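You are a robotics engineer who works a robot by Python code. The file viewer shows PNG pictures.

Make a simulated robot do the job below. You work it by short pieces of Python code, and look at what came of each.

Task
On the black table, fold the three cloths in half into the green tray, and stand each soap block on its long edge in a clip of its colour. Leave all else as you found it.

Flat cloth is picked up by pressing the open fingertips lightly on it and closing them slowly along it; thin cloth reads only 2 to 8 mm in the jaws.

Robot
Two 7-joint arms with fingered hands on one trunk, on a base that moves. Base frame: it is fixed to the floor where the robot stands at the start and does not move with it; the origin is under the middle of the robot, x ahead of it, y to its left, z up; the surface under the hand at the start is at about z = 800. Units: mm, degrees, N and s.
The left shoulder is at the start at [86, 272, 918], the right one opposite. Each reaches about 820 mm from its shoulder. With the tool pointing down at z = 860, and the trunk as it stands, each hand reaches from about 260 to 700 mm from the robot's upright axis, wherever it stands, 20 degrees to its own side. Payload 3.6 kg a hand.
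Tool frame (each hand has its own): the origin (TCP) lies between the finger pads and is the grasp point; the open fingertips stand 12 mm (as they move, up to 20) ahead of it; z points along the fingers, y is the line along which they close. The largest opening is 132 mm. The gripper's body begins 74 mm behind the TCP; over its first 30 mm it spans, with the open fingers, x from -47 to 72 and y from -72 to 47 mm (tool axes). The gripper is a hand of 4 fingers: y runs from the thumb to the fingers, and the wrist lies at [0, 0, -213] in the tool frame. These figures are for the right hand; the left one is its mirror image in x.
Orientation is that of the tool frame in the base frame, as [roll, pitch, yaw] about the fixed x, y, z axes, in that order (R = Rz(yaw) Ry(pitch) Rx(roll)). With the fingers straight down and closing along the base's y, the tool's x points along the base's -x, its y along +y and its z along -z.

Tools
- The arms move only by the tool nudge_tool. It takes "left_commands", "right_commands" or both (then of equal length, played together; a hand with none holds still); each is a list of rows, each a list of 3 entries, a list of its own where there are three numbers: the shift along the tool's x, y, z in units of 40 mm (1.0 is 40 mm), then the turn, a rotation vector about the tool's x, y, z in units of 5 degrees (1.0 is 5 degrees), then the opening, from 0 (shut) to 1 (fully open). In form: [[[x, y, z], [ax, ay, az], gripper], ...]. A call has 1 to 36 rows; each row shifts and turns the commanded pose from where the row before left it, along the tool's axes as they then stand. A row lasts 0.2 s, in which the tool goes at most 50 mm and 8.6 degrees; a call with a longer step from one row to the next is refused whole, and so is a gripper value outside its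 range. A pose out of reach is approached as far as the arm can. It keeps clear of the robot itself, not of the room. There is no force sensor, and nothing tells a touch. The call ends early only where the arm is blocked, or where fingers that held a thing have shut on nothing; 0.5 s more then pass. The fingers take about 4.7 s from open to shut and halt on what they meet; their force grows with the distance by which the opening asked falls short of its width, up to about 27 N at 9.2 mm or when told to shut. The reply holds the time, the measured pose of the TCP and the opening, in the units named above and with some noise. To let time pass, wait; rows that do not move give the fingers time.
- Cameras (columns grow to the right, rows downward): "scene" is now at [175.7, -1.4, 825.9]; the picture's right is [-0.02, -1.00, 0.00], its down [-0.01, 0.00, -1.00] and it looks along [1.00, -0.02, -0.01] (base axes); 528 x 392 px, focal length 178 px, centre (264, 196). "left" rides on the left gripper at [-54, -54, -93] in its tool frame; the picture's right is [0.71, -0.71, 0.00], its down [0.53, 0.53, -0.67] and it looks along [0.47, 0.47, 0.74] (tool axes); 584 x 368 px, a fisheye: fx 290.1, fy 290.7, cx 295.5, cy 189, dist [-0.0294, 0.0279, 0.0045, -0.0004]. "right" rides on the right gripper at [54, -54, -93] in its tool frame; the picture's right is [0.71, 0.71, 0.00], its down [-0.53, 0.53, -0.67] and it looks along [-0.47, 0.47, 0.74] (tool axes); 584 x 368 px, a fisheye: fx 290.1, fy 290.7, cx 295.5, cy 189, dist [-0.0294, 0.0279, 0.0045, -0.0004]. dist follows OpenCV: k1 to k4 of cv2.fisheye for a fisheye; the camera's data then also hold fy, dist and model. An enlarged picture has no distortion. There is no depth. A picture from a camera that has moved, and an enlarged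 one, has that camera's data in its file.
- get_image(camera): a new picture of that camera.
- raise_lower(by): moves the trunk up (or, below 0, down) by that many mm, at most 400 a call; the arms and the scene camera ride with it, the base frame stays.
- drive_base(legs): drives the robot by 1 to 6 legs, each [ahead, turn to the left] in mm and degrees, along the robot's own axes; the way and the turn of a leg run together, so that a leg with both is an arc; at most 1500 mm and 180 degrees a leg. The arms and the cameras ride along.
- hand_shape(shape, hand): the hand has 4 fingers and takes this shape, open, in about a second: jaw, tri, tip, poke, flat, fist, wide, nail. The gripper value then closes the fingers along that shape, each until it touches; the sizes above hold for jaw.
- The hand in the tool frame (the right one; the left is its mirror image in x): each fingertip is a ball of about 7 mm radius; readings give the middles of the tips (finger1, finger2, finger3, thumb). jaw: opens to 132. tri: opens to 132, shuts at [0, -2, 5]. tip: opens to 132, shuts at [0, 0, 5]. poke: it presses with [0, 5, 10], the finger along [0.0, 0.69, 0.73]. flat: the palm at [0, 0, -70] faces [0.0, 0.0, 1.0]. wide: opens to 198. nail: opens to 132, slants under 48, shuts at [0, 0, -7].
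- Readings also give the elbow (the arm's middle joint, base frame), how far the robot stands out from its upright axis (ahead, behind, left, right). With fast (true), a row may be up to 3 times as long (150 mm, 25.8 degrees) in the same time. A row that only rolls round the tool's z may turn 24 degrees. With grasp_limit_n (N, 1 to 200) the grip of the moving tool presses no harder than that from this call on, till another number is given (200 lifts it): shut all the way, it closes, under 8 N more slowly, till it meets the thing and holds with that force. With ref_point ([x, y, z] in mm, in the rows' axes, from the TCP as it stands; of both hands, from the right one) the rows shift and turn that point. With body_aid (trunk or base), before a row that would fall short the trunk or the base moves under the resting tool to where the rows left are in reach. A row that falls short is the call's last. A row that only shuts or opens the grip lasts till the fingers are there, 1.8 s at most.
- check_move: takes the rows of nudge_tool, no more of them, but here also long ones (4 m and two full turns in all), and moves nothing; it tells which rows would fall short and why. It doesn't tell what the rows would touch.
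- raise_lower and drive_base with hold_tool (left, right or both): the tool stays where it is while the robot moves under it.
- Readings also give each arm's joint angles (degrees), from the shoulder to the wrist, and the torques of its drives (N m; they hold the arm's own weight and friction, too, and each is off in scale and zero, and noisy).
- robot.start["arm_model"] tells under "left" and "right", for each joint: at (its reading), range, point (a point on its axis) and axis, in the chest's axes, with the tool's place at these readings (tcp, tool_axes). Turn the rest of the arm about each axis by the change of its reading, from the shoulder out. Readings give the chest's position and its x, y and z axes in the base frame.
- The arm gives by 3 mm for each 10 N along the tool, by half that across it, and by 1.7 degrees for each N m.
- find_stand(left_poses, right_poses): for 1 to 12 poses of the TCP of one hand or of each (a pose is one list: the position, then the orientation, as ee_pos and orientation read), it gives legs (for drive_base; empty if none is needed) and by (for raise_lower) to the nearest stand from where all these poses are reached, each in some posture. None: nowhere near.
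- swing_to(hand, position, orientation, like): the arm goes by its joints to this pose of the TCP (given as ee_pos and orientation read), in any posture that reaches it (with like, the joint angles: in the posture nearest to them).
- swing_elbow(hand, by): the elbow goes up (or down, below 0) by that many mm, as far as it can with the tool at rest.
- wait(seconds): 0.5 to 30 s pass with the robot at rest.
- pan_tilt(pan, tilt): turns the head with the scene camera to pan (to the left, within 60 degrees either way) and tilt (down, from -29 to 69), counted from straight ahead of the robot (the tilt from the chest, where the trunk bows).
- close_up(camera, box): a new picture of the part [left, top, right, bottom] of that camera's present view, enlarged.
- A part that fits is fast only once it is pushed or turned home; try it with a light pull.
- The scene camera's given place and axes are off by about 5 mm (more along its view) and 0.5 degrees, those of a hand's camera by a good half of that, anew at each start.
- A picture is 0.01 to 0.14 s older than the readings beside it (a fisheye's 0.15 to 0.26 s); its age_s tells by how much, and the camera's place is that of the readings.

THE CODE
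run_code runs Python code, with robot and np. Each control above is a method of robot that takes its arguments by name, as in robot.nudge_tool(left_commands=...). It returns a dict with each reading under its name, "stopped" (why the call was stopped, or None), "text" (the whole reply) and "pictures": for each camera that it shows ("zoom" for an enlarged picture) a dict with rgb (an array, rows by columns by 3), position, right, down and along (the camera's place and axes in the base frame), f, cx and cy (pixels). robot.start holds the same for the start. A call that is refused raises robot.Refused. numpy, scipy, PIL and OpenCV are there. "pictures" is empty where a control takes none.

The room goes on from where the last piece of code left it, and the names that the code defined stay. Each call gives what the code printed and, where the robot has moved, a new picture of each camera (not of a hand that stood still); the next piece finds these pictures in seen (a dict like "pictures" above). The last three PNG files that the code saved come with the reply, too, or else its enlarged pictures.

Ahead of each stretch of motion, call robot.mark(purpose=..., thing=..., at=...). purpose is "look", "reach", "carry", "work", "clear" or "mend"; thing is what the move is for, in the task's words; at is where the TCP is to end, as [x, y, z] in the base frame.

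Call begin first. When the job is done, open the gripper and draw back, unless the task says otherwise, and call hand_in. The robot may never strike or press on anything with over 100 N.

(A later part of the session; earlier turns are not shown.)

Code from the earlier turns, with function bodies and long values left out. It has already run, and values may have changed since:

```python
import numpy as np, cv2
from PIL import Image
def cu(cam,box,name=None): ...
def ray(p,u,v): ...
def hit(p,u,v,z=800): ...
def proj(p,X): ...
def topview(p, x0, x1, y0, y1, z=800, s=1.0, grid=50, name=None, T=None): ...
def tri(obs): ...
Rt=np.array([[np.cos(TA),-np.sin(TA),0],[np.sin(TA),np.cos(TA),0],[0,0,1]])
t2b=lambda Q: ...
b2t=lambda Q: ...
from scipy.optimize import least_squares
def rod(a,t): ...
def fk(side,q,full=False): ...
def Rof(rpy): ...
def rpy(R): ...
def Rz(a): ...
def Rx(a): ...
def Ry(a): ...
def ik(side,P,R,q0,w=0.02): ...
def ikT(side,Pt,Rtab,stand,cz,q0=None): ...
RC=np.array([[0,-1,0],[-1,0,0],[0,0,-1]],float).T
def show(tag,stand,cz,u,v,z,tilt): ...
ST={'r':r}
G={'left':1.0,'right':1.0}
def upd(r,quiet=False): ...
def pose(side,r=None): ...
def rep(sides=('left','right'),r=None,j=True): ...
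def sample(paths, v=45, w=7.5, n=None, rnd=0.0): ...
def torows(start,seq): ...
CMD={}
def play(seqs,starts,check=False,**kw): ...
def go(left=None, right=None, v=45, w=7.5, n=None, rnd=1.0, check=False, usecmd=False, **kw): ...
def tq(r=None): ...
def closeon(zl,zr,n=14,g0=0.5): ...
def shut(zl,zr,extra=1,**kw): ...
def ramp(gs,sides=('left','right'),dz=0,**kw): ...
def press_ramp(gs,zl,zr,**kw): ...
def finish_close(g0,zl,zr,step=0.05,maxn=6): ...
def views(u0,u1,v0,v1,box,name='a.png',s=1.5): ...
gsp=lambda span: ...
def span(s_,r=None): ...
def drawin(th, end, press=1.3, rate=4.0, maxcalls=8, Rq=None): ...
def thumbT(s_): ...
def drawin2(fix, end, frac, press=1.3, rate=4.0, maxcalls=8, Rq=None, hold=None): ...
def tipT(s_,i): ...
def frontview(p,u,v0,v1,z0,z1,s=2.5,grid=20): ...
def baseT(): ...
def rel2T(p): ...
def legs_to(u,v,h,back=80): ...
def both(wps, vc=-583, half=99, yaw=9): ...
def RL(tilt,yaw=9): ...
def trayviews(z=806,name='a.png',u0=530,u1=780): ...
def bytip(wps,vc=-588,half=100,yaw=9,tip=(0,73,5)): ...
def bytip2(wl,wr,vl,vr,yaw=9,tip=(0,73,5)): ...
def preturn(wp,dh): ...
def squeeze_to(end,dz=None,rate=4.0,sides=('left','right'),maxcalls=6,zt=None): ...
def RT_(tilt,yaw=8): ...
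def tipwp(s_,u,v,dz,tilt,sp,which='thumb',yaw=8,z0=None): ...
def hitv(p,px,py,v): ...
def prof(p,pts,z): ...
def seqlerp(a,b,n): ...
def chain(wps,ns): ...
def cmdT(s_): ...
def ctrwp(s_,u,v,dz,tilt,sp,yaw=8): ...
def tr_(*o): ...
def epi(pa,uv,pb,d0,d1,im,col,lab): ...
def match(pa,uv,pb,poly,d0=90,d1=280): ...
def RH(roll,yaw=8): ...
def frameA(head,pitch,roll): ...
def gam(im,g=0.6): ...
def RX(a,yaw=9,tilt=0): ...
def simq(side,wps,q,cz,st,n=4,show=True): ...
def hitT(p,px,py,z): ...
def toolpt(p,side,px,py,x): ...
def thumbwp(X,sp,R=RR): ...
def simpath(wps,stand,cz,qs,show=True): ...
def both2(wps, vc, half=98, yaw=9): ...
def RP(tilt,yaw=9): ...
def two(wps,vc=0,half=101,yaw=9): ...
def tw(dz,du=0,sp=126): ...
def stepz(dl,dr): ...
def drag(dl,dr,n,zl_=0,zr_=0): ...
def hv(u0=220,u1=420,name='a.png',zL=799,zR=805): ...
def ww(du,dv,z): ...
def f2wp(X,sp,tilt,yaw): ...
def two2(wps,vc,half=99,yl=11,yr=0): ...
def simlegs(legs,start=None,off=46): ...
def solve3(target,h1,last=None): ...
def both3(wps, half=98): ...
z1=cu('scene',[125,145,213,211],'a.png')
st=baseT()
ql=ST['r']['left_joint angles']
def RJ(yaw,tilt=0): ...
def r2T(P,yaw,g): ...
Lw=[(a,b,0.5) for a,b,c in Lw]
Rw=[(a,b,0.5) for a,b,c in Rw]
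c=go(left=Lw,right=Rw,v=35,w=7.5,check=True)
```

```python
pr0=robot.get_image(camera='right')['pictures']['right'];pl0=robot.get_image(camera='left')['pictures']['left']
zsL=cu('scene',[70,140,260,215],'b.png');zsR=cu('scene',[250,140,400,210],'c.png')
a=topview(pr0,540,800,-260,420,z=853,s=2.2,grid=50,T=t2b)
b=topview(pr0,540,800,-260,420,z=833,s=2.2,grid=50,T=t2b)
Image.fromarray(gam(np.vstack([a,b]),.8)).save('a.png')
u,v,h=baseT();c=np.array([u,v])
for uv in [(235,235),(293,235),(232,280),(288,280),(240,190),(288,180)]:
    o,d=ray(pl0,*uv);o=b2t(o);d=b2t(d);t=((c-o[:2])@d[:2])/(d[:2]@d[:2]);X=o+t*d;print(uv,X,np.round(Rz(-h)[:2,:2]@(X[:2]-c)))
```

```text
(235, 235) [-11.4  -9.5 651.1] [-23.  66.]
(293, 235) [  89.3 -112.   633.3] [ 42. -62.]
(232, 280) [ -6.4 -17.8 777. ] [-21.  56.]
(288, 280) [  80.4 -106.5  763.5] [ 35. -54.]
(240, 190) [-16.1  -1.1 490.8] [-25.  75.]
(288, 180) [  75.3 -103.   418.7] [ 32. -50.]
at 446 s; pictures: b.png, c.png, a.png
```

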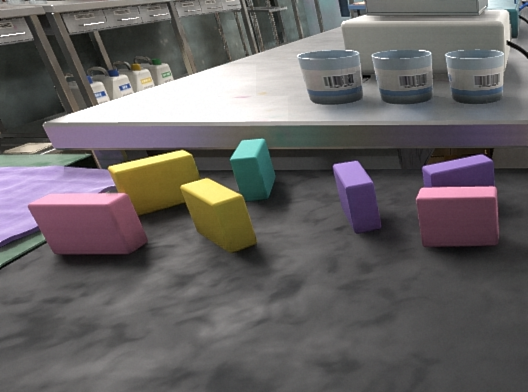

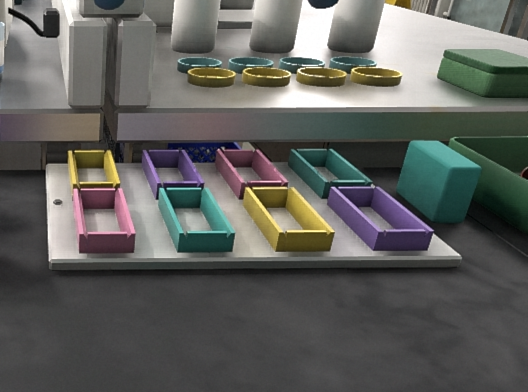

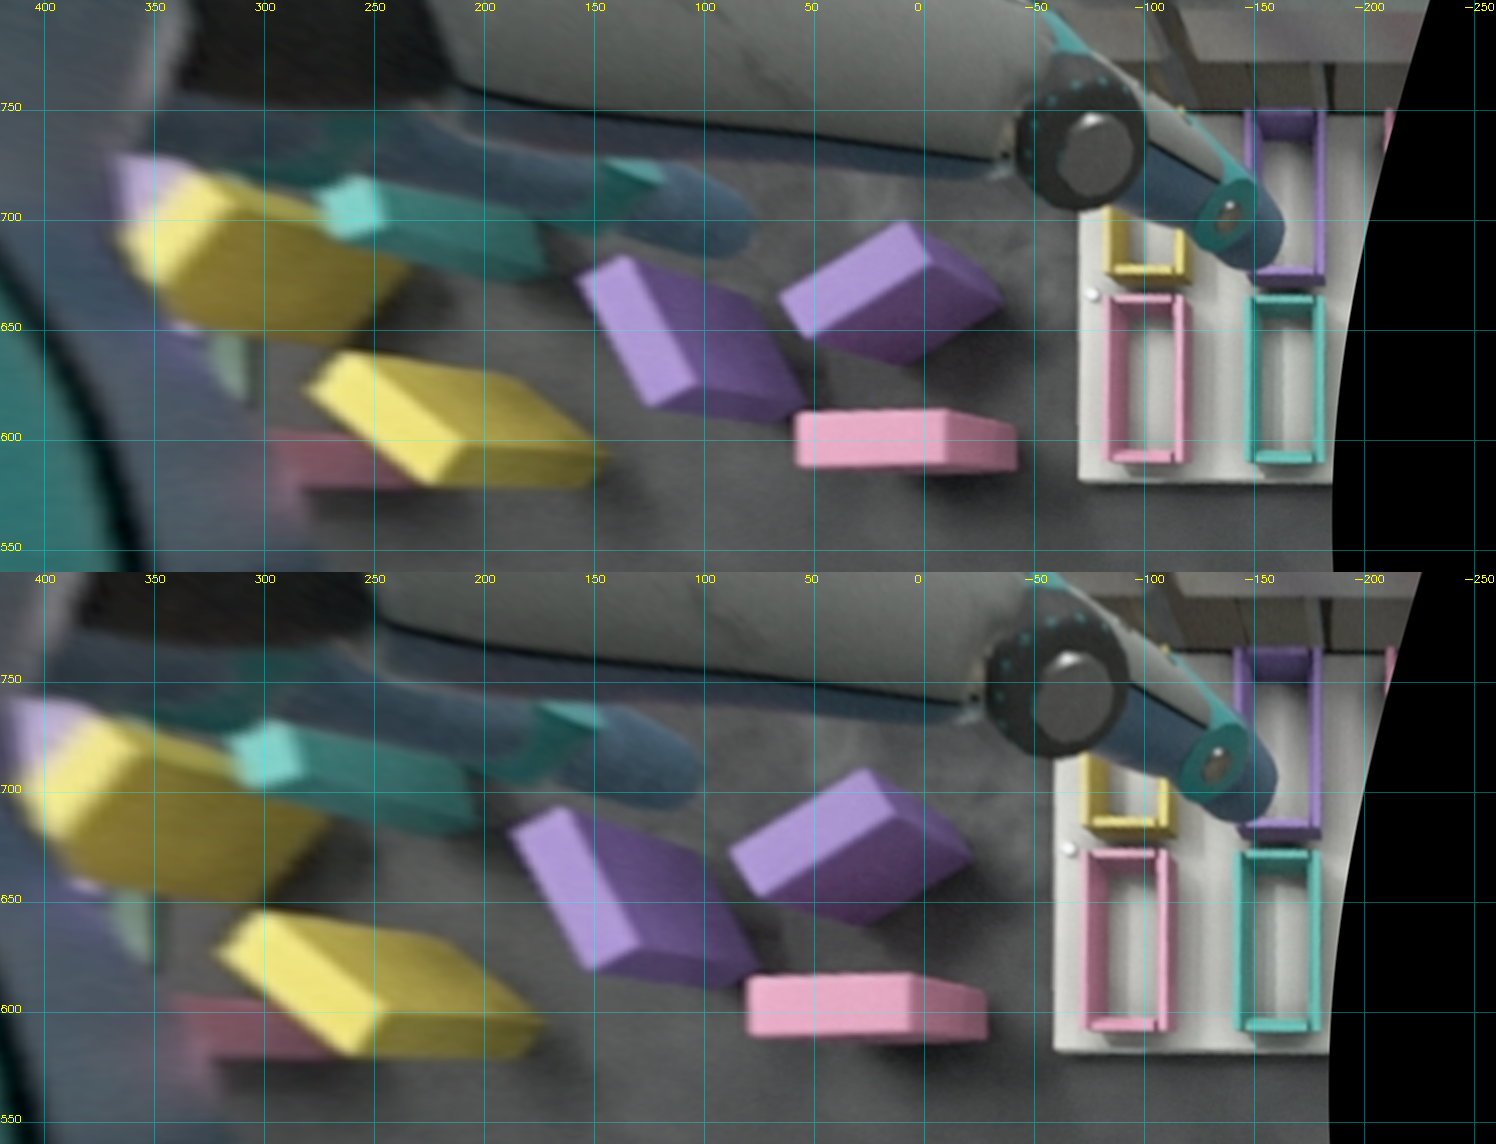

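```python
zr0=cu('right',[170,130,310,270]);zc0=cu('right',[150,0,300,150])
r=upd(robot.drive_base(legs=[[148,0]]));rep()
for s_ in ('left','right'): CMD[s_]=pose(s_)
zr1=cu('right',[250,110,410,270],'a.png')
pr1=robot.get_image(camera='right')['pictures']['right']
Image.fromarray(zr0['rgb']).save('b.png');Image.fromarray(zc0['rgb']).save('c.png')
```

```text
left T [ 541.6  315.7 1000.1] rpyT [180.    0.  -82.8] w 131.7 ('q', [109.2, 62.2, -98.4, 106.0, -68.8, 75.4, 49.5])
right T [ 717.8  -84.6 1000. ] rpyT [-179.9    0.2 -135.9] w 130.6 ('q', [84.1, 54.4, -63.4, 93.1, 94.4, -97.7, -60.3])
t 447.9 base T [181.5 -21.6] 17.6 chest [175.0, -67.2, 1128.8]
at 448 s; pictures: scene, right, left, a.png, b.png, c.png
```

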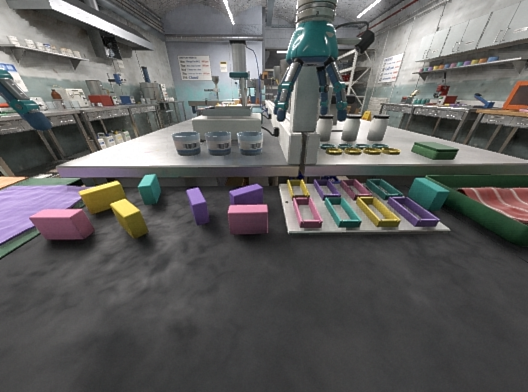

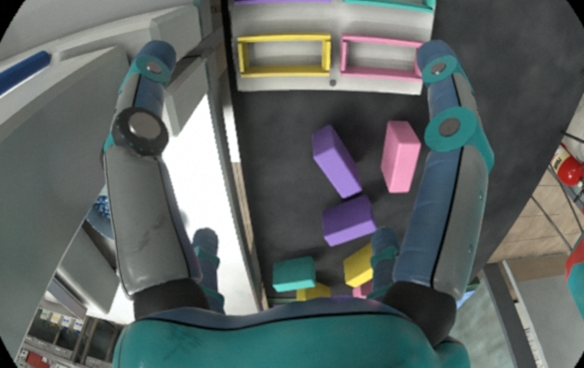

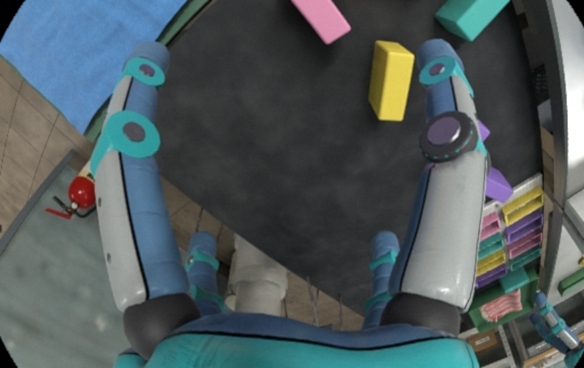

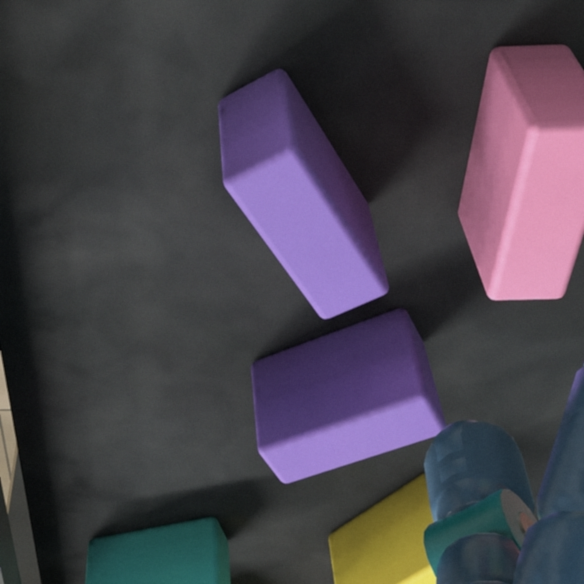

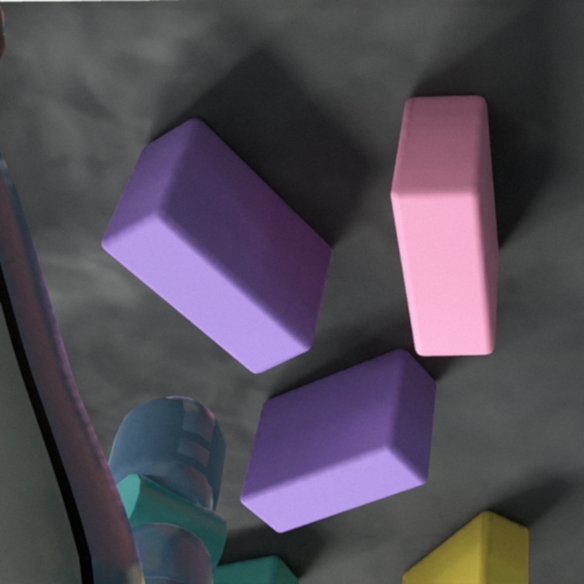

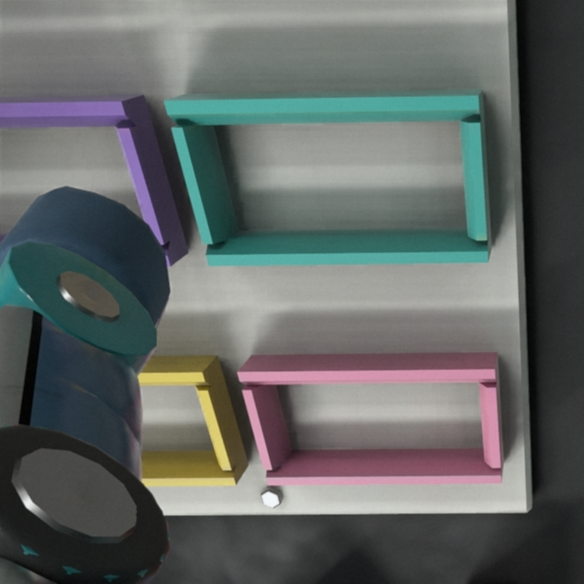

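```python
HUE={'pink':(320,356,.22),'purple':(250,290,.22),'teal':(158,181,.33),'yellow':(42,66,.35)}
def cmask(p,col):
    hsv=cv2.cvtColor(cv2.GaussianBlur(np.ascontiguousarray(p['rgb']),(3,3),0).astype(np.float32)/255,cv2.COLOR_RGB2HSV)
    a,b,s=HUE[col];m=(hsv[...,0]>a)&(hsv[...,0]<b)&(hsv[...,1]>s)&(hsv[...,2]>.13)
    return cv2.morphologyEx(m.astype(np.uint8),cv2.MORPH_OPEN,np.ones((3,3),np.uint8))
SG=np.array([[a,b,c] for a in(-1,1) for b in(-1,1) for c in(-1,1)])
def corners(c,R,dims): return c+(SG*np.array(dims)/2)@R.T
def hullpx(p,c,R,dims): return cv2.convexHull(proj(p,t2b(corners(c,R,dims))).astype(np.float32))[:,0]
def contour_rays(p,col,c,R,dims,grow=8,step=3):
    m=cmask(p,col);H,W=m.shape
    big=np.zeros_like(m);cv2.fillConvexPoly(big,hullpx(p,c,R,np.array(dims)+2*grow).astype(np.int32),1)
    pm=np.zeros_like(m);cv2.fillConvexPoly(pm,hullpx(p,c,R,dims).astype(np.int32),1)
    n,lab=cv2.connectedComponents(m*big)
    ov=[(np.sum((lab==k)&(pm>0)),k) for k in range(1,n)];mx=max(ov)[0]
    mm=np.isin(lab,[k for o,k in ov if o>.15*mx]).astype(np.uint8)
    pts=np.vstack([x[:,0] for x in cv2.findContours(mm,cv2.RETR_EXTERNAL,cv2.CHAIN_APPROX_NONE)[0]])[::step]
    er=cv2.erode(big,np.ones((5,5),np.uint8))
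    pts=pts[(pts[:,0]>1)&(pts[:,1]>1)&(pts[:,0]<W-2)&(pts[:,1]<H-2)&(er[pts[:,1],pts[:,0]]>0)]
    D=np.array([b2t(ray(p,x,y)[1]) for x,y in pts]);return b2t(np.array(p['position'])),D,pts
EDG=[(i,j) for i in range(8) for j in range(i) if np.abs(SG[i]-SG[j]).sum()==2]
def silres(o,D,c,R,dims,rr):
    # signed distance of rays from the silhouette of a rounded box (mm)
    C=corners(c,R,np.array(dims)-2*rr)-o;z=(c-o)/np.linalg.norm(c-o);x=np.cross(z,[0.3,0.9,0.1]);x/=np.linalg.norm(x);y=np.cross(z,x)
    q=np.stack([C@x,C@y],1)/(C@z)[:,None];idx=cv2.convexHull((q*1000).astype(np.float32),returnPoints=False)[:,0]
    g=np.stack([D@x,D@y],1)/(D@z)[:,None];best=np.full(len(D),1e9);inside=np.ones(len(D),bool);cen=q[idx].mean(0)
    for i,j in zip(idx,np.roll(idx,-1)):
        e=q[j]-q[i];t=np.clip((g-q[i])@e/(e@e),0,1);d=np.linalg.norm(g-q[i]-t[:,None]*e,axis=1)
        dep=1/((1-t)/(C[i]@z)+t/(C[j]@z));best=np.minimum(best,d*dep)
        nrm=np.array([e[1],-e[0]]);nrm*=np.sign(nrm@(q[i]-cen));inside&=((g-q[i])@nrm<=0)
    return np.where(inside,-best,best)-rr
def fitbox(views,col,x0,free,rr=2.5,name=None,grow=8,quiet=False):
    # x: u,v,ztop,yaw,L,W,H,roll,pitch
    x=np.array(list(x0)+[0]*(9-len(x0)),float)
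    def mod(x):
        R=Rz(x[3])@Ry(x[8])@Rx(x[7]);return np.array([x[0],x[1],x[2]-x[6]/2]),R,x[4:7]
    for it,(gr,fs) in enumerate(((grow,2.),(5,.8),(3,.35))):
        obs=[contour_rays(p,col,*mod(x),grow=gr) for p in views]
        def f(y):
            xx=x.copy();xx[free]=y;return np.concatenate([silres(o,D,*mod(xx),rr) for o,D,_ in obs])
        s=least_squares(f,x[free],loss='cauchy',f_scale=fs,diff_step=None);x[free]=s.x
    e=f(s.x)
    if not quiet: print(col,np.round(x,1),'inl',round(np.mean(np.abs(e)<.5),2),len(e))
    if name:
        ims=[]
        for p,(o,D,pts) in zip(views,obs):
            im=gam(p['rgb'],.8).copy();uv=proj(p,t2b(corners(*mod(x))))
            for i,j in EDG: cv2.line(im,tuple(np.round(uv[i]).astype(int)),tuple(np.round(uv[j]).astype(int)),(255,255,255),1)
            for q,ee in zip(pts,silres(o,D,*mod(x),rr)): cv2.circle(im,tuple(map(int,q)),1,(0,255,0) if abs(ee)<.5 else (255,0,0),-1)
            ims.append(im)
        h=max(i.shape[0] for i in ims);Image.fromarray(np.hstack([np.pad(i,((0,h-i.shape[0]),(0,0),(0,0))) for i in ims])).save(name)
    return x
ALL=[0,1,2,3,4,5,6]
U1=fitbox([zr0,zr1],'purple',[673,32,853,-59,70,26,50],ALL,name='a.png')
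U2=fitbox([zr0,zr1],'purple',[649,132,853,29,70,26,50],ALL)
P1=fitbox([zr0,zr1],'pink',[601,24,853,90,70,26,50],ALL)
zc1=cu('right',[220,0,440,130])
cp=fitbox([zc0,zc1],'pink',[632,-92,833,0,84,40,18],ALL,rr=0,name='b.png')
```

```text
purple [673.2  34.4 851.6 -58.5  69.   25.6  49.4   0.    0. ] inl 0.72 397
purple [648.7 133.2 853.   28.5  68.8  25.   50.1   0.    0. ] inl 0.68 372
pink [599.9  26.5 853.9  91.2  69.4  25.9  48.8   0.    0. ] inl 0.77 392
pink [633.  -83.4 817.1  -0.3  79.   41.3  14.4   0.    0. ] inl 0.59 598
at 448 s; pictures: a.png, b.png
```

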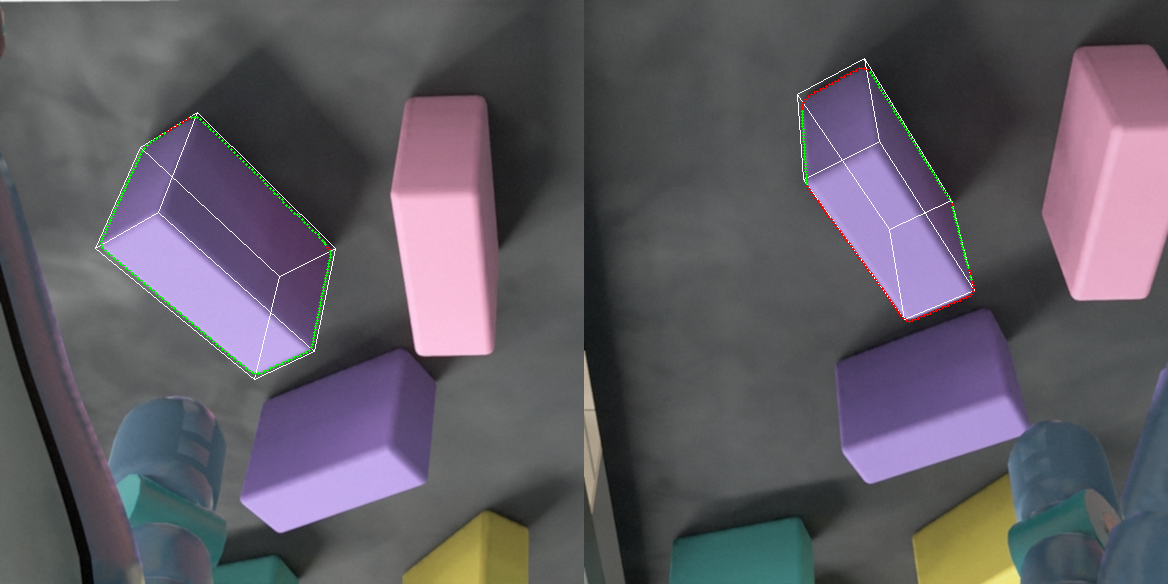

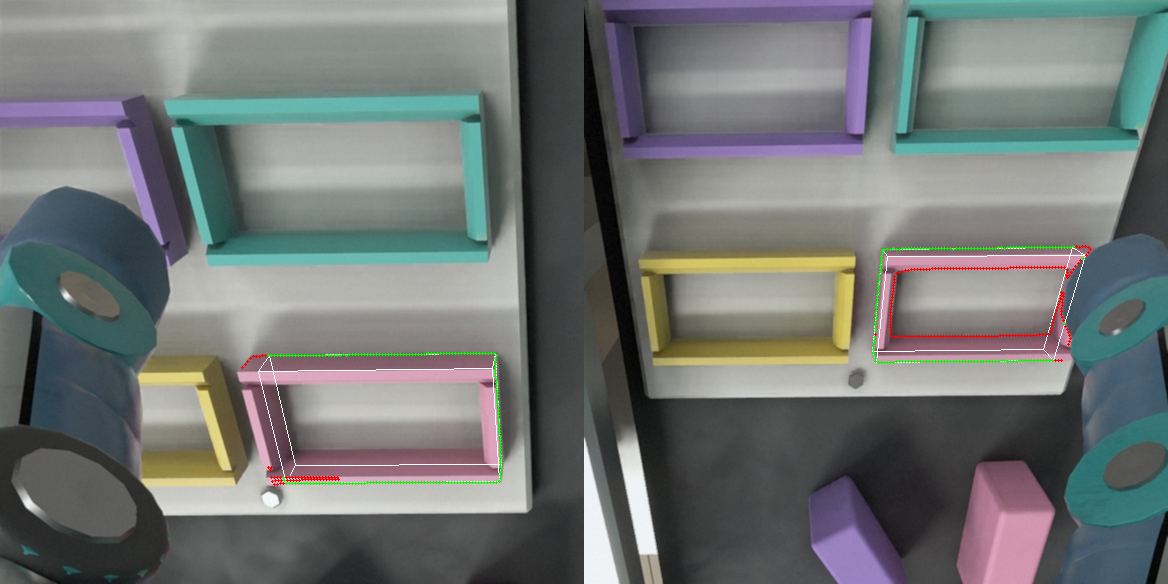

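```python
def contour_rays(p,col,c,R,dims,grow=8,step=2):
    m=cmask(p,col);H,W=m.shape
    big=np.zeros_like(m);cv2.fillConvexPoly(big,hullpx(p,c,R,np.array(dims)+2*grow).astype(np.int32),1)
    pm=np.zeros_like(m);cv2.fillConvexPoly(pm,hullpx(p,c,R,dims).astype(np.int32),1)
    n,lab=cv2.connectedComponents(m*big)
    ov=[(np.sum((lab==k)&(pm>0)),k) for k in range(1,n)];mx=max(ov)[0]
    mm=np.isin(lab,[k for o,k in ov if o>.1*mx]).astype(np.uint8)
    pts=np.vstack([x[:,0] for x in cv2.findContours(mm,cv2.RETR_EXTERNAL,cv2.CHAIN_APPROX_NONE)[0]])
    hull=cv2.convexHull(pts);pts=pts[::step]
    pts=pts[np.array([cv2.pointPolygonTest(hull,(float(x),float(y)),True) for x,y in pts])<3]
    er=cv2.erode(big,np.ones((5,5),np.uint8))
    pts=pts[(pts[:,0]>1)&(pts[:,1]>1)&(pts[:,0]<W-2)&(pts[:,1]<H-2)&(er[pts[:,1],pts[:,0]]>0)]
    D=np.array([b2t(ray(p,x,y)[1]) for x,y in pts]);return b2t(np.array(p['position'])),D,pts
ct=fitbox([zc0,zc1],'teal',[632,-161,833,0,84,40,20],ALL,rr=0,name='a.png')
cp=fitbox([zc0,zc1],'pink',[632,-92,833,0,84,40,20],ALL,rr=0,name='b.png')
print(b2t(zc0['position']),b2t(zc1['position']))
zc2=cu('right',[230,25,340,90],'c.png')
```

```text
teal [ 633.2 -159.2  827.9   -0.1   83.9   40.     0.     0.     0. ] inl 0.79 689
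pink [636.1 -83.6 818.2  -0.3  85.4  40.8  15.8   0.    0. ] inl 0.84 625
[ 571.1 -203.6 1091.2] [ 716.1 -160.2 1091.4]
at 448 s; pictures: a.png, b.png, c.png
```

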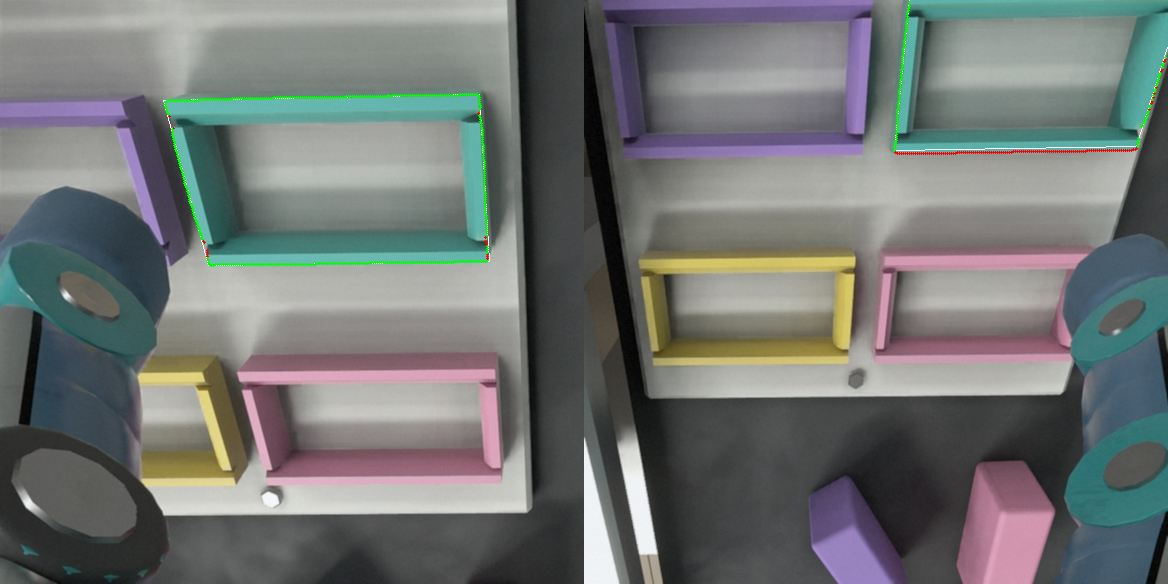

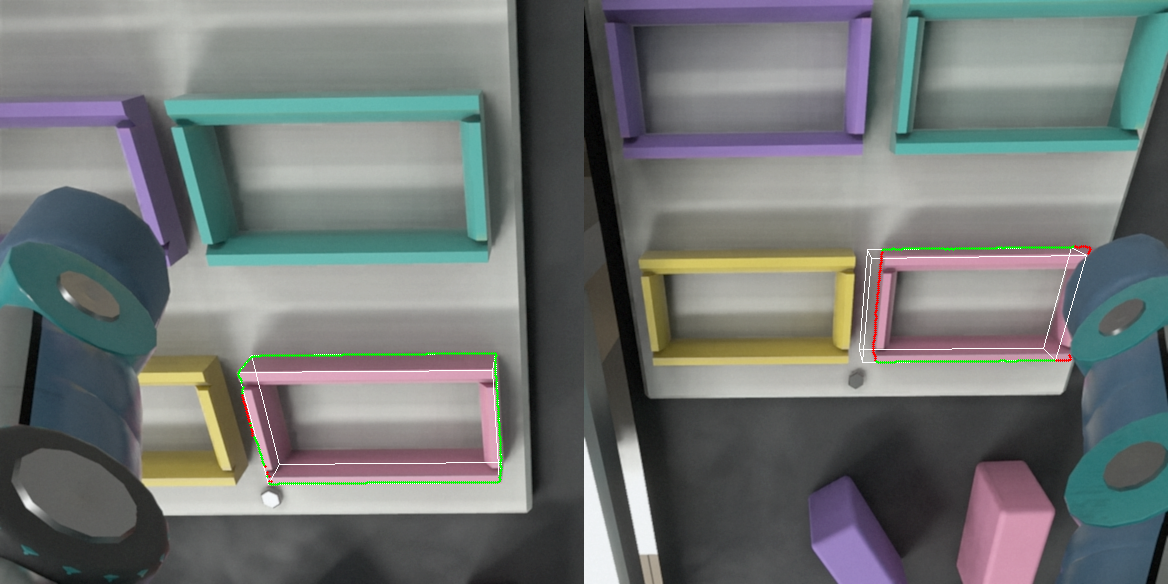

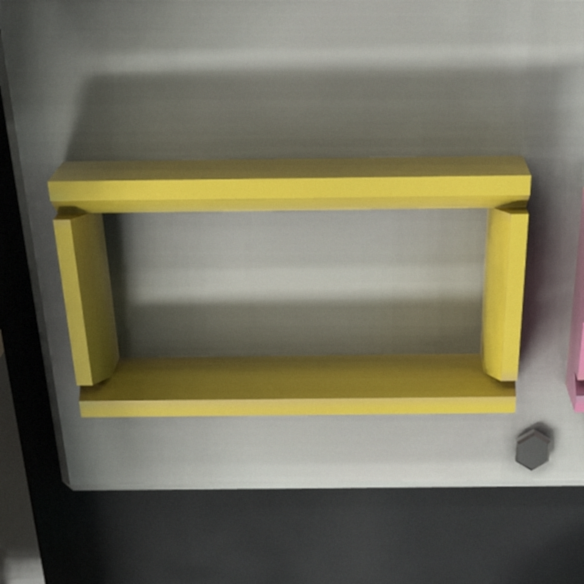

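```python
for z in (828,832):
    print('z',z)
    for nm,pts in (('outer',[(49,182),(531,176),(516,413),(80,417)]),('mouth ends',[(73,222),(511,215),(503,378),(93,383)]),('mouth sides',[(290,198),(290,399)]),('bevel foot',[(290,211),(100,213),(490,209)])):
        print(nm,[np.round(hitT(zc2,*q,z)[:2],1).tolist() for q in pts])
for z in (811,814):
    print('floor',z,[np.round(hitT(zc2,*q,z)[:2],1).tolist() for q in [(102,213),(487,209),(482,354),(119,358),(63,161),(523,156)]])
tr_((zc0,271,497),(zc1,272,380))
```

```text
z 828
outer [[769.7, -106.7], [686.3, -106.4], [686.1, -66.3], [770.3, -66.7]]
mouth ends [[766.5, -100.5], [689.3, -100.5], [689.0, -72.8], [766.9, -73.0]]
mouth sides [[728.0, -103.7], [729.6, -69.5]]
bevel foot [[728.1, -101.7], [761.5, -101.8], [693.1, -101.5]]
z 832
outer [[768.9, -107.5], [686.7, -107.3], [686.6, -67.7], [769.5, -68.1]]
mouth ends [[765.7, -101.4], [689.7, -101.4], [689.4, -74.2], [766.1, -74.3]]
mouth sides [[727.9, -104.5], [729.4, -70.9]]
bevel foot [[727.9, -102.5], [760.9, -102.7], [693.4, -102.4]]
floor 811 [[764.1, -98.0], [692.1, -97.7], [691.7, -71.9], [764.3, -72.1], [770.1, -106.6], [686.0, -106.2]]
floor 814 [[763.6, -98.7], [692.4, -98.3], [692.0, -72.8], [763.8, -73.1], [769.5, -107.2], [686.4, -106.8]]
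[680.8 -54.6 813.7] [1.0, 1.0]
at 448 s; pictures: none, as the robot has not moved
```

```python
SD=[70,26,50];CD=[83.5,40,18]
def shot(cam,c,rad=70):
    p=robot.get_image(camera=cam)['pictures'][cam];X=t2b(np.array(c,float));uv=proj(p,X);h=rad*290/np.linalg.norm(X-p['position'])
    h=min(h,183);x0=np.clip(uv[0]-h,0,584-2*h);y0=np.clip(uv[1]-h,0,368-2*h)
    return cu(cam,[int(x0),int(y0),int(x0+2*h),int(y0+2*h)])
GO=gsp(80)
def above(side,x,yaw,z=905,via=None,v=40):
    w=(via or [])+[([x[0],x[1],z],RJ(yaw),GO)]
    return go(**{side:w},v=v,w=8)
robot.mark(purpose='reach',thing='purple soap',at=t2b([673,34,844]).tolist())
r=above('right',U1,U1[3]-45,via=[([680,15,945],RJ(U1[3]-38),GO)]);rep(('right',));print(r['right_fingertips'])
z=shot('right',[U1[0],U1[1],830],60)
U1b=fitbox([z],'purple',list(U1[:4])+SD,[0,1,2,3],name='a.png')
```

```text
right T [673.5  35.1 904.1] rpyT [179.9  -0.2 166.4] w 63.6 ('q', [81.8, 33.9, -70.4, 86.0, 85.6, -89.7, 8.5])
t 450.4 base T [181.4 -21.6] 17.6 chest [175.0, -67.3, 1130.2]
[[38.7, 0.6, 4.3], [-0.1, 38.0, 5.5], [-37.7, 0.2, 5.7], [-0.2, -39.4, 6.2]]
purple [674.2  36.5 848.  -58.6  70.   26.   50.    0.    0. ] inl 0.99 350
at 450 s; pictures: scene, right, a.png
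```

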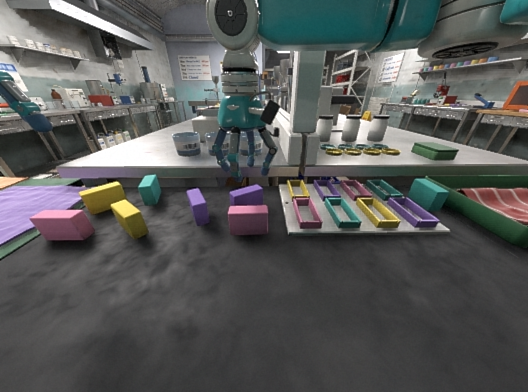

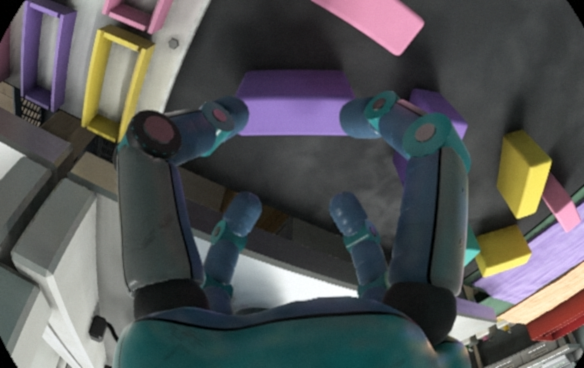

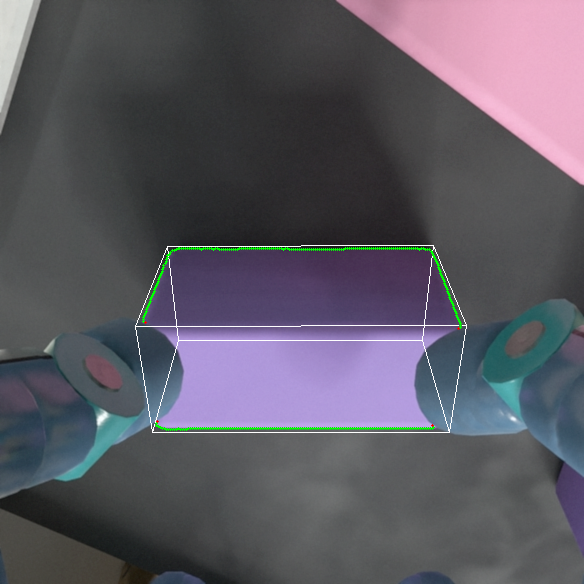

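```python
for s_ in ('right',): CMD[s_]=pose(s_)
za=z
r=go(right=[([673.8,35.3,843],RJ(U1b[3]-45),GO)],v=22)
zb=shot('right',[674,35,830],55)
X=fitbox([za,zb],'purple',U1b[:7],ALL,name='a.png')
r=ramp([gsp(66),gsp(56),0,0,0],sides=('right',),grasp_limit_n=12);tq();print(r['right_fingertips'])
zc=shot('right',[674,35,830],55)
X2=fitbox([zc],'purple',X[:7],[0,1,2,3],name='b.png')
```

```text
purple [676.2  37.8 842.3 -58.5  71.4  28.   48.    0.    0. ] inl 0.9 768
left meas-cmd [ 0.7  0.3 -0.1] z 1000.0 w 131.7 tips [0.3, 72.7, 5.6] [-0.2, -73.0, 6.0] tq [12.26, 3.08, 5.01, -2.25, 0.17, 0.24, 0.38]
right meas-cmd [ 0.1 -0.9  0. ] z 843.0 w 41.4 tips [0.0, 24.6, 4.1] [-0.1, -24.7, 4.1] tq [15.87, 4.06, 5.15, 0.59, 0.06, -0.13, -0.09]
[[24.7, 0.2, 3.6], [0.0, 24.6, 4.1], [-23.7, 0.2, 3.1], [-0.1, -24.7, 4.1]]
purple [676.8  37.7 845.2 -58.6  71.4  28.   48.    0.    0. ] inl 0.85 382
at 454 s; pictures: scene, right, a.png, b.png
```

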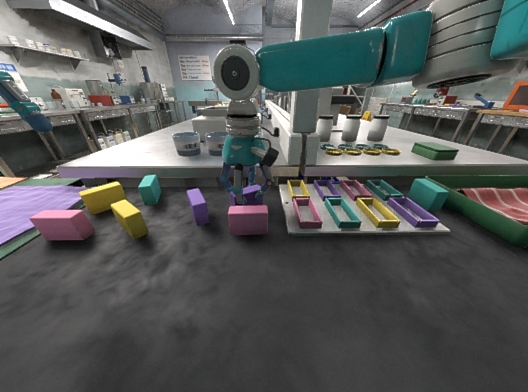

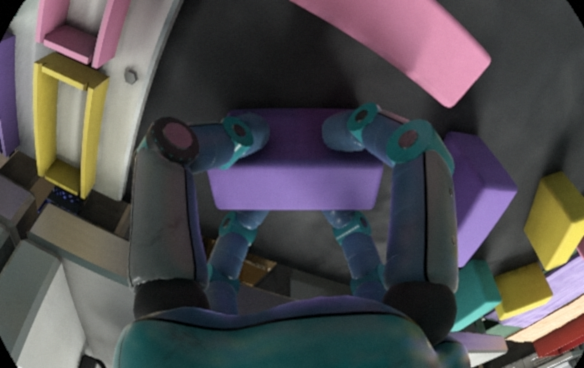

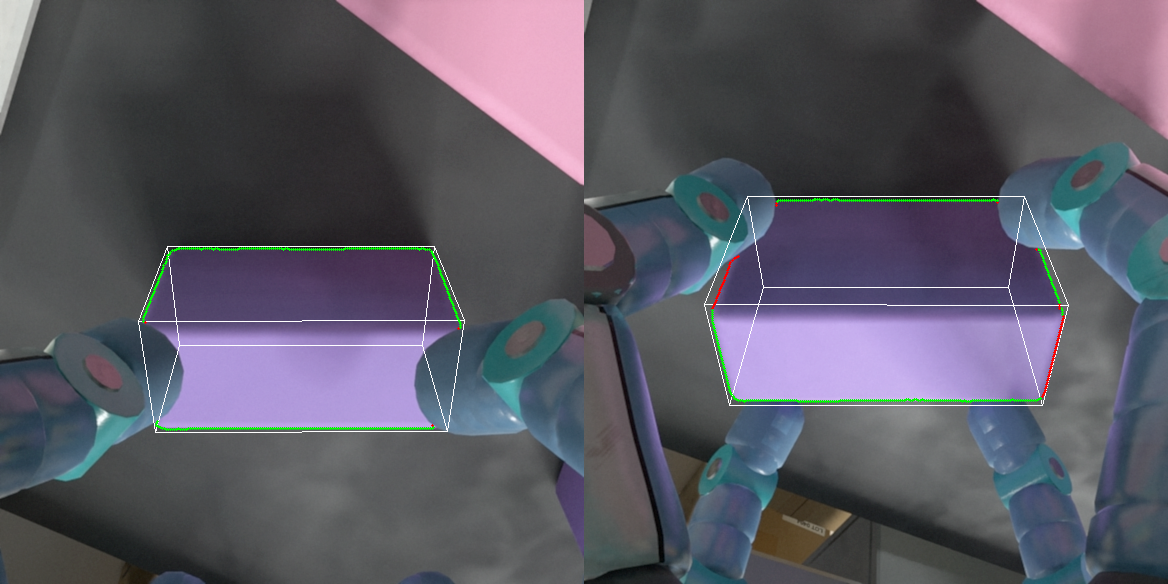

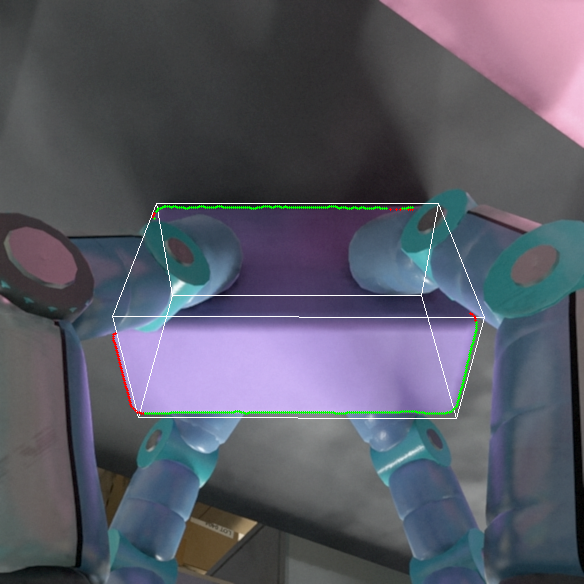

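```python
CL={'pinkN':(634,-87),'tealN':(634,-158),'yellowN':(634,-229),'purpleN':(634,-300),'yellowF':(728,-87),'purpleF':(728,-158),'pinkF':(728,-229),'tealF':(728,-300)}
robot.mark(purpose='carry',thing='purple soap',at=t2b([728,-158,853]).tolist())
P0=cmdT('right')
r=go(right=[(P0[0]+[0,0,45],P0[1],0),([692,-25,920],RJ(-85),0),([724,-140,920],RJ(-50),0),([728,-158,905],RJ(-45),0)],v=30,w=7,usecmd=True)
rep(('right',));print(r['right_fingertips'])
zh=shot('right',[728,-158,850],75)
Image.fromarray(gam(zh['rgb'],.8)).save('a.png')
zs=cu('scene',[295,140,375,215],'b.png')
```

```text
right T [ 728.9 -158.2  905.9] rpyT [-179.8    0.  -135. ] w 41.8 ('q', [72.5, 63.4, -67.3, 98.3, 88.7, -87.0, -67.9])
t 456.8 base T [181.4 -21.6] 17.6 chest [175.4, -67.4, 1127.4]
[[24.1, -0.4, 3.5], [0.0, 24.6, 4.1], [-23.7, 0.2, 3.1], [-0.1, -24.7, 4.1]]
at 457 s; pictures: scene, right, a.png, b.png
```

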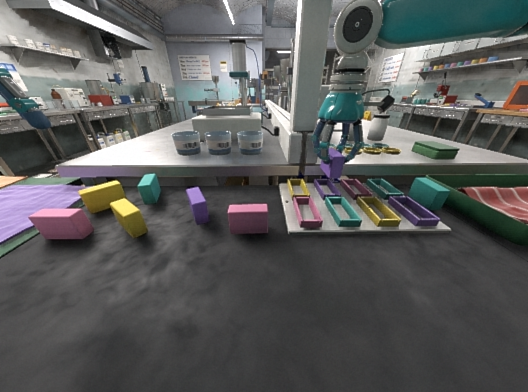

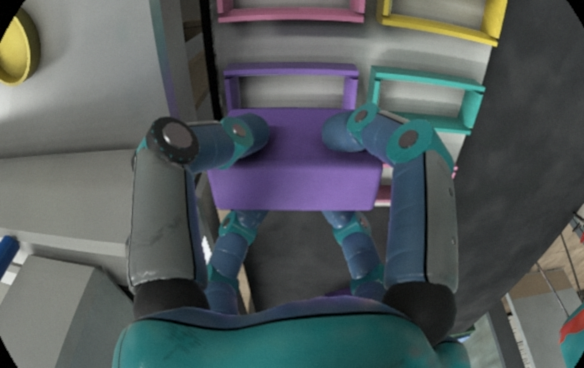

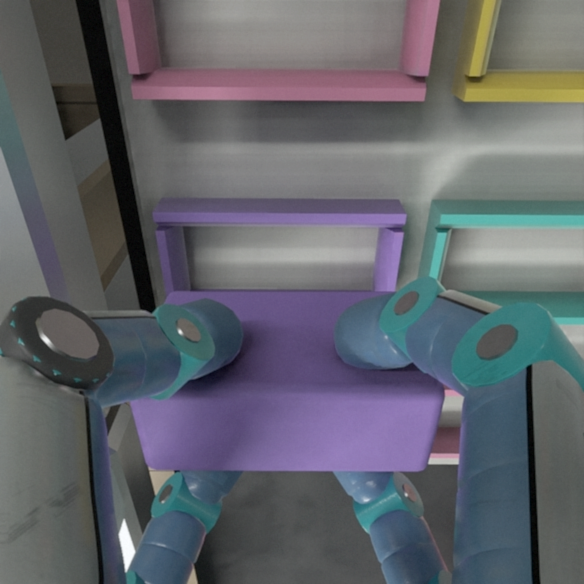

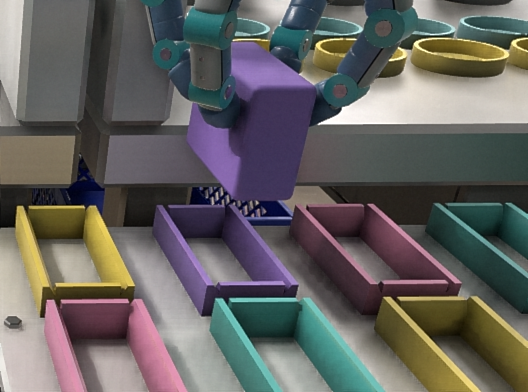

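```python
def hitU(p,px,py,u):
    o,d=ray(p,px,py);o=b2t(o);d=b2t(d);return o+d*(u-o[0])/d[0]
for z_ in (826,830): print('clip near wall',hitT(zh,153,212,z_),hitT(zh,406,213,z_))
tr_((zh,406,213),(zs,298,287));tr_((zh,153,212),(zs,237,205))
P=b2t(pose('right')[0])
Xs=fitbox([zh],'purple',[P[0],P[1],P[2]+8,0]+SD,[0,1,2,3],name='a.png',grow=4)
print('scene clip',hitU(zs,202,288,686.3),hitU(zs,298,287,686.3),hitU(zs,153,206,769.8),hitU(zs,237,205,769.8))
Xs2=fitbox([zs],'purple',[Xs[0],P[1],P[2]+8,0]+SD,[1,2,3,5,6],name='b.png',grow=5)
```

```text
clip near wall [ 773.5 -178.1  826. ] [ 690.  -177.8  826. ]
clip near wall [ 772.5 -179.4  830. ] [ 690.9 -179.1  830. ]
[ 689.8 -178.3  826.2] [0.5, 0.5]
[ 772.7 -179.3  826.9] [1.0, 1.0]
purple [ 729.2 -156.6  912.2   -0.8   70.    26.    50.     0.     0. ] inl 0.97 222
scene clip [ 686.3 -136.1  827.9] [ 686.3 -177.   828. ] [ 769.8 -136.7  827.4] [ 769.8 -179.   827.7]
purple [ 729.2 -157.4  911.8   -0.7   70.    25.5   47.8    0.     0. ] inl 0.81 180
at 457 s; pictures: a.png, b.png
```

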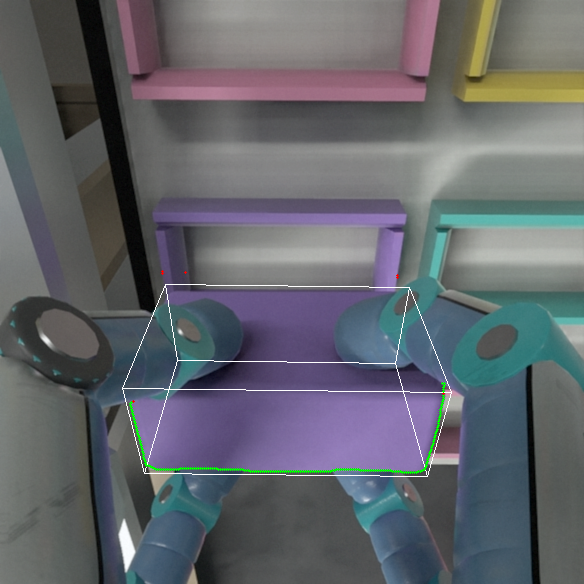

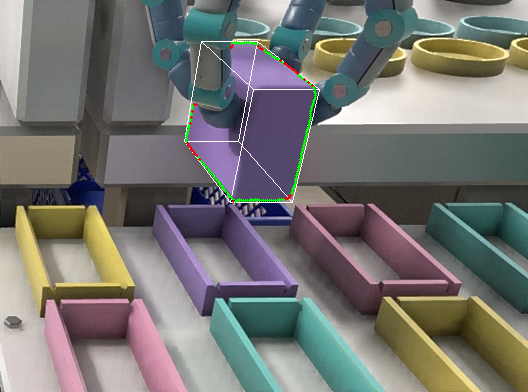

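```python
P=b2t(pose('right')[0]);T_=P+[2.3,-1.0,0];R_=RJ(-44.7)
a=(P,Rt.T@pose('right')[1],0)
seq=chain([a,(np.r_[T_[:2],888],R_,0),(np.r_[T_[:2],873],R_,0),(np.r_[T_[:2],861],R_,0),(np.r_[T_[:2],851],R_,0)],[2,2,4,3])
r=play({'right':seq},{'right':pose('right')});tq();print(r['right_fingertips'])
zh=shot('right',[728,-158,830],65)
Image.fromarray(gam(zh['rgb'],.8)).save('a.png')
zs=cu('scene',[295,150,375,215],'b.png')
```

```text
left meas-cmd [ 0.4  0.2 -0.1] z 1000.0 w 131.7 tips [0.3, 72.7, 5.6] [-0.2, -73.0, 6.0] tq [12.22, 3.38, 4.99, -2.41, 0.22, 0.2, 0.36]
right meas-cmd [ 1.3 -0.2  2.8] z 853.8 w 42.2 tips [0.0, 24.6, 4.1] [0.1, -23.0, 3.7] tq [10.86, 4.67, 3.63, 0.29, 0.28, -0.01, -0.06]
[[23.7, 0.2, 3.0], [0.0, 24.6, 4.1], [-23.7, 0.2, 3.1], [0.1, -23.0, 3.7]]
at 459 s; pictures: scene, right, a.png, b.png
```

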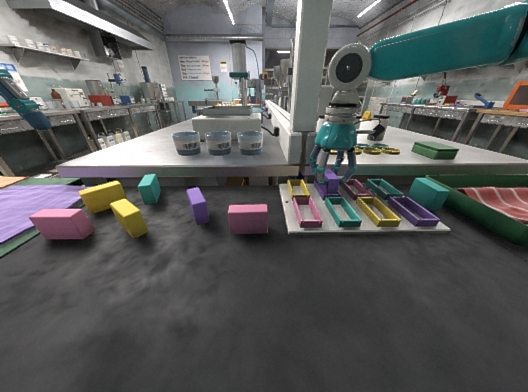

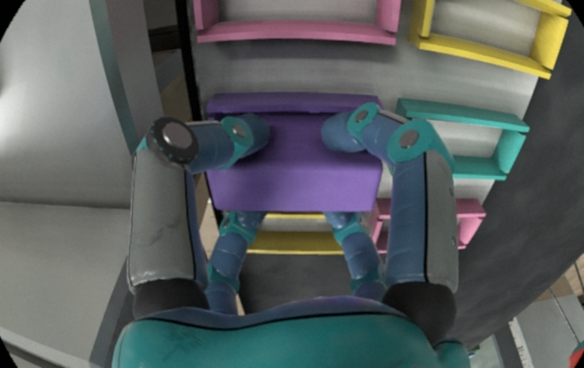

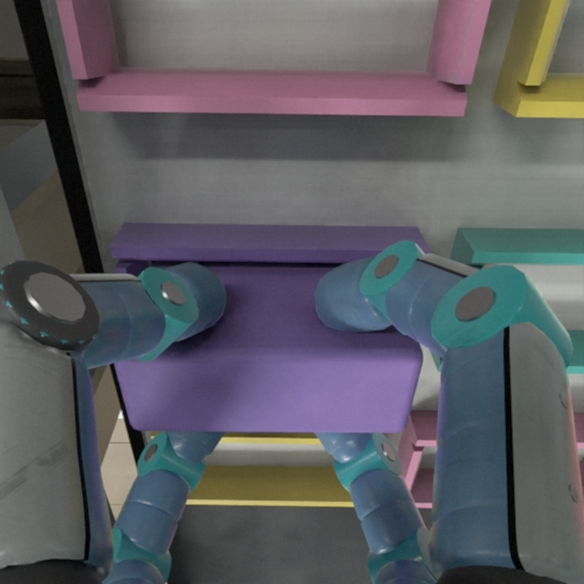

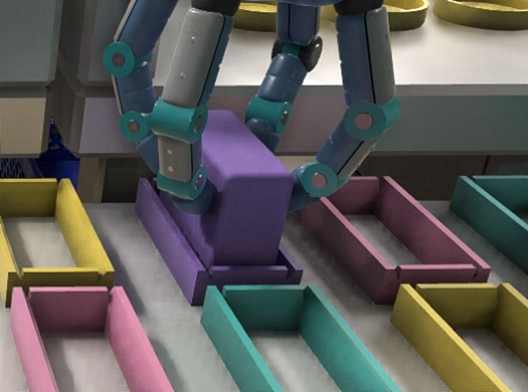

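```python
Xs2=fitbox([zs],'purple',[732,-158,860,0,70,25.5,30],[1,2],grow=3)
print(hitU(zs,195,272,689.7),hitU(zs,193,305,689.7),hitU(zs,250,176,697))
robot.mark(purpose='work',thing='press the purple soap home',at=t2b([731,-159,851]).tolist())
def dzmove(side,d,n=2):
    P,R=CMD[side];r=play({side:[(P+[0,0,d*(i+1)/n],R,G[side]) for i in range(n)]},{side:CMD[side]})
    P=pose(side)[0];print('cmd',round(CMD[side][0][2],1),'meas',P[2],'w',r[side+'_grip_width'],r[side+'_joint torques'][:4],r[side+'_fingertips'][1]);return r
r=dzmove('right',-4)
zs=cu('scene',[295,150,375,215],'b.png');print(hitU(zs,250,176,697))
r=dzmove('right',9.5,4)
zs2=cu('scene',[295,150,375,215],'a.png')
```

```text
purple [ 732.  -159.2  861.2    0.    70.    25.5   30.     0.     0. ] inl 0.7 90
[ 689.7 -138.6  826.5] [ 689.7 -140.3  812.1] [ 697.  -154.7  862.2]
cmd 847.0 meas 851.5 w 42.2 [9.35, 3.73, 2.67, 0.2] [0.0, 24.6, 4.1]
[ 697.  -154.8  862.3]
cmd 856.5 meas 854.8 w 42.2 [15.88, 6.92, 6.62, 0.87] [0.0, 24.6, 4.1]
at 461 s; pictures: scene, b.png, a.png
```

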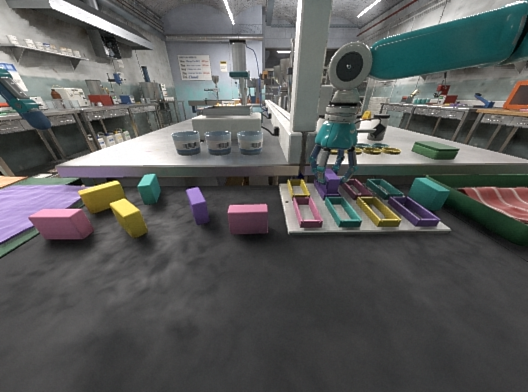

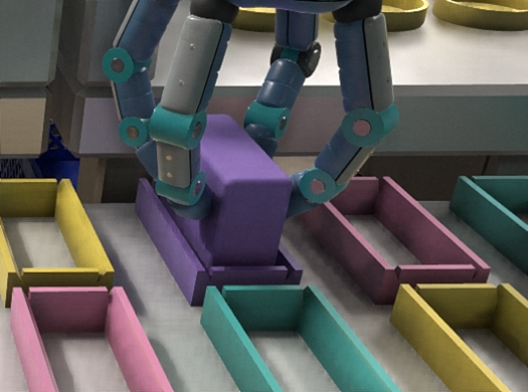

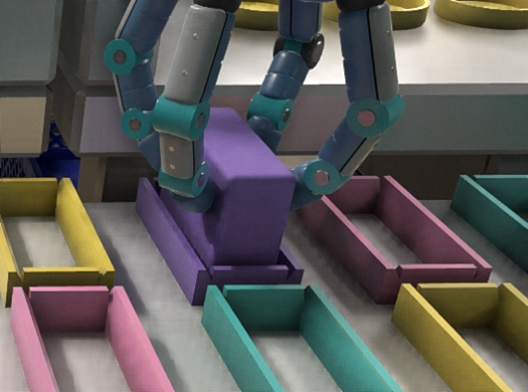

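```python
zp=cu('scene',[275,205,345,257],'a.png')
zq=cu('scene',[215,190,285,242],'b.png')
Xp=fitbox([zq],'pink',[600,26,850,91,70,25.5,48],[0,1,2,6],name='c.png')
print(b2t(zq['position']))
```

```text
pink [609.4  24.2 846.8  91.   70.   25.5  49.7   0.    0. ] inl 0.86 434
[ 346.3   -0.5 1024.8]
at 461 s; pictures: a.png, b.png, c.png
```

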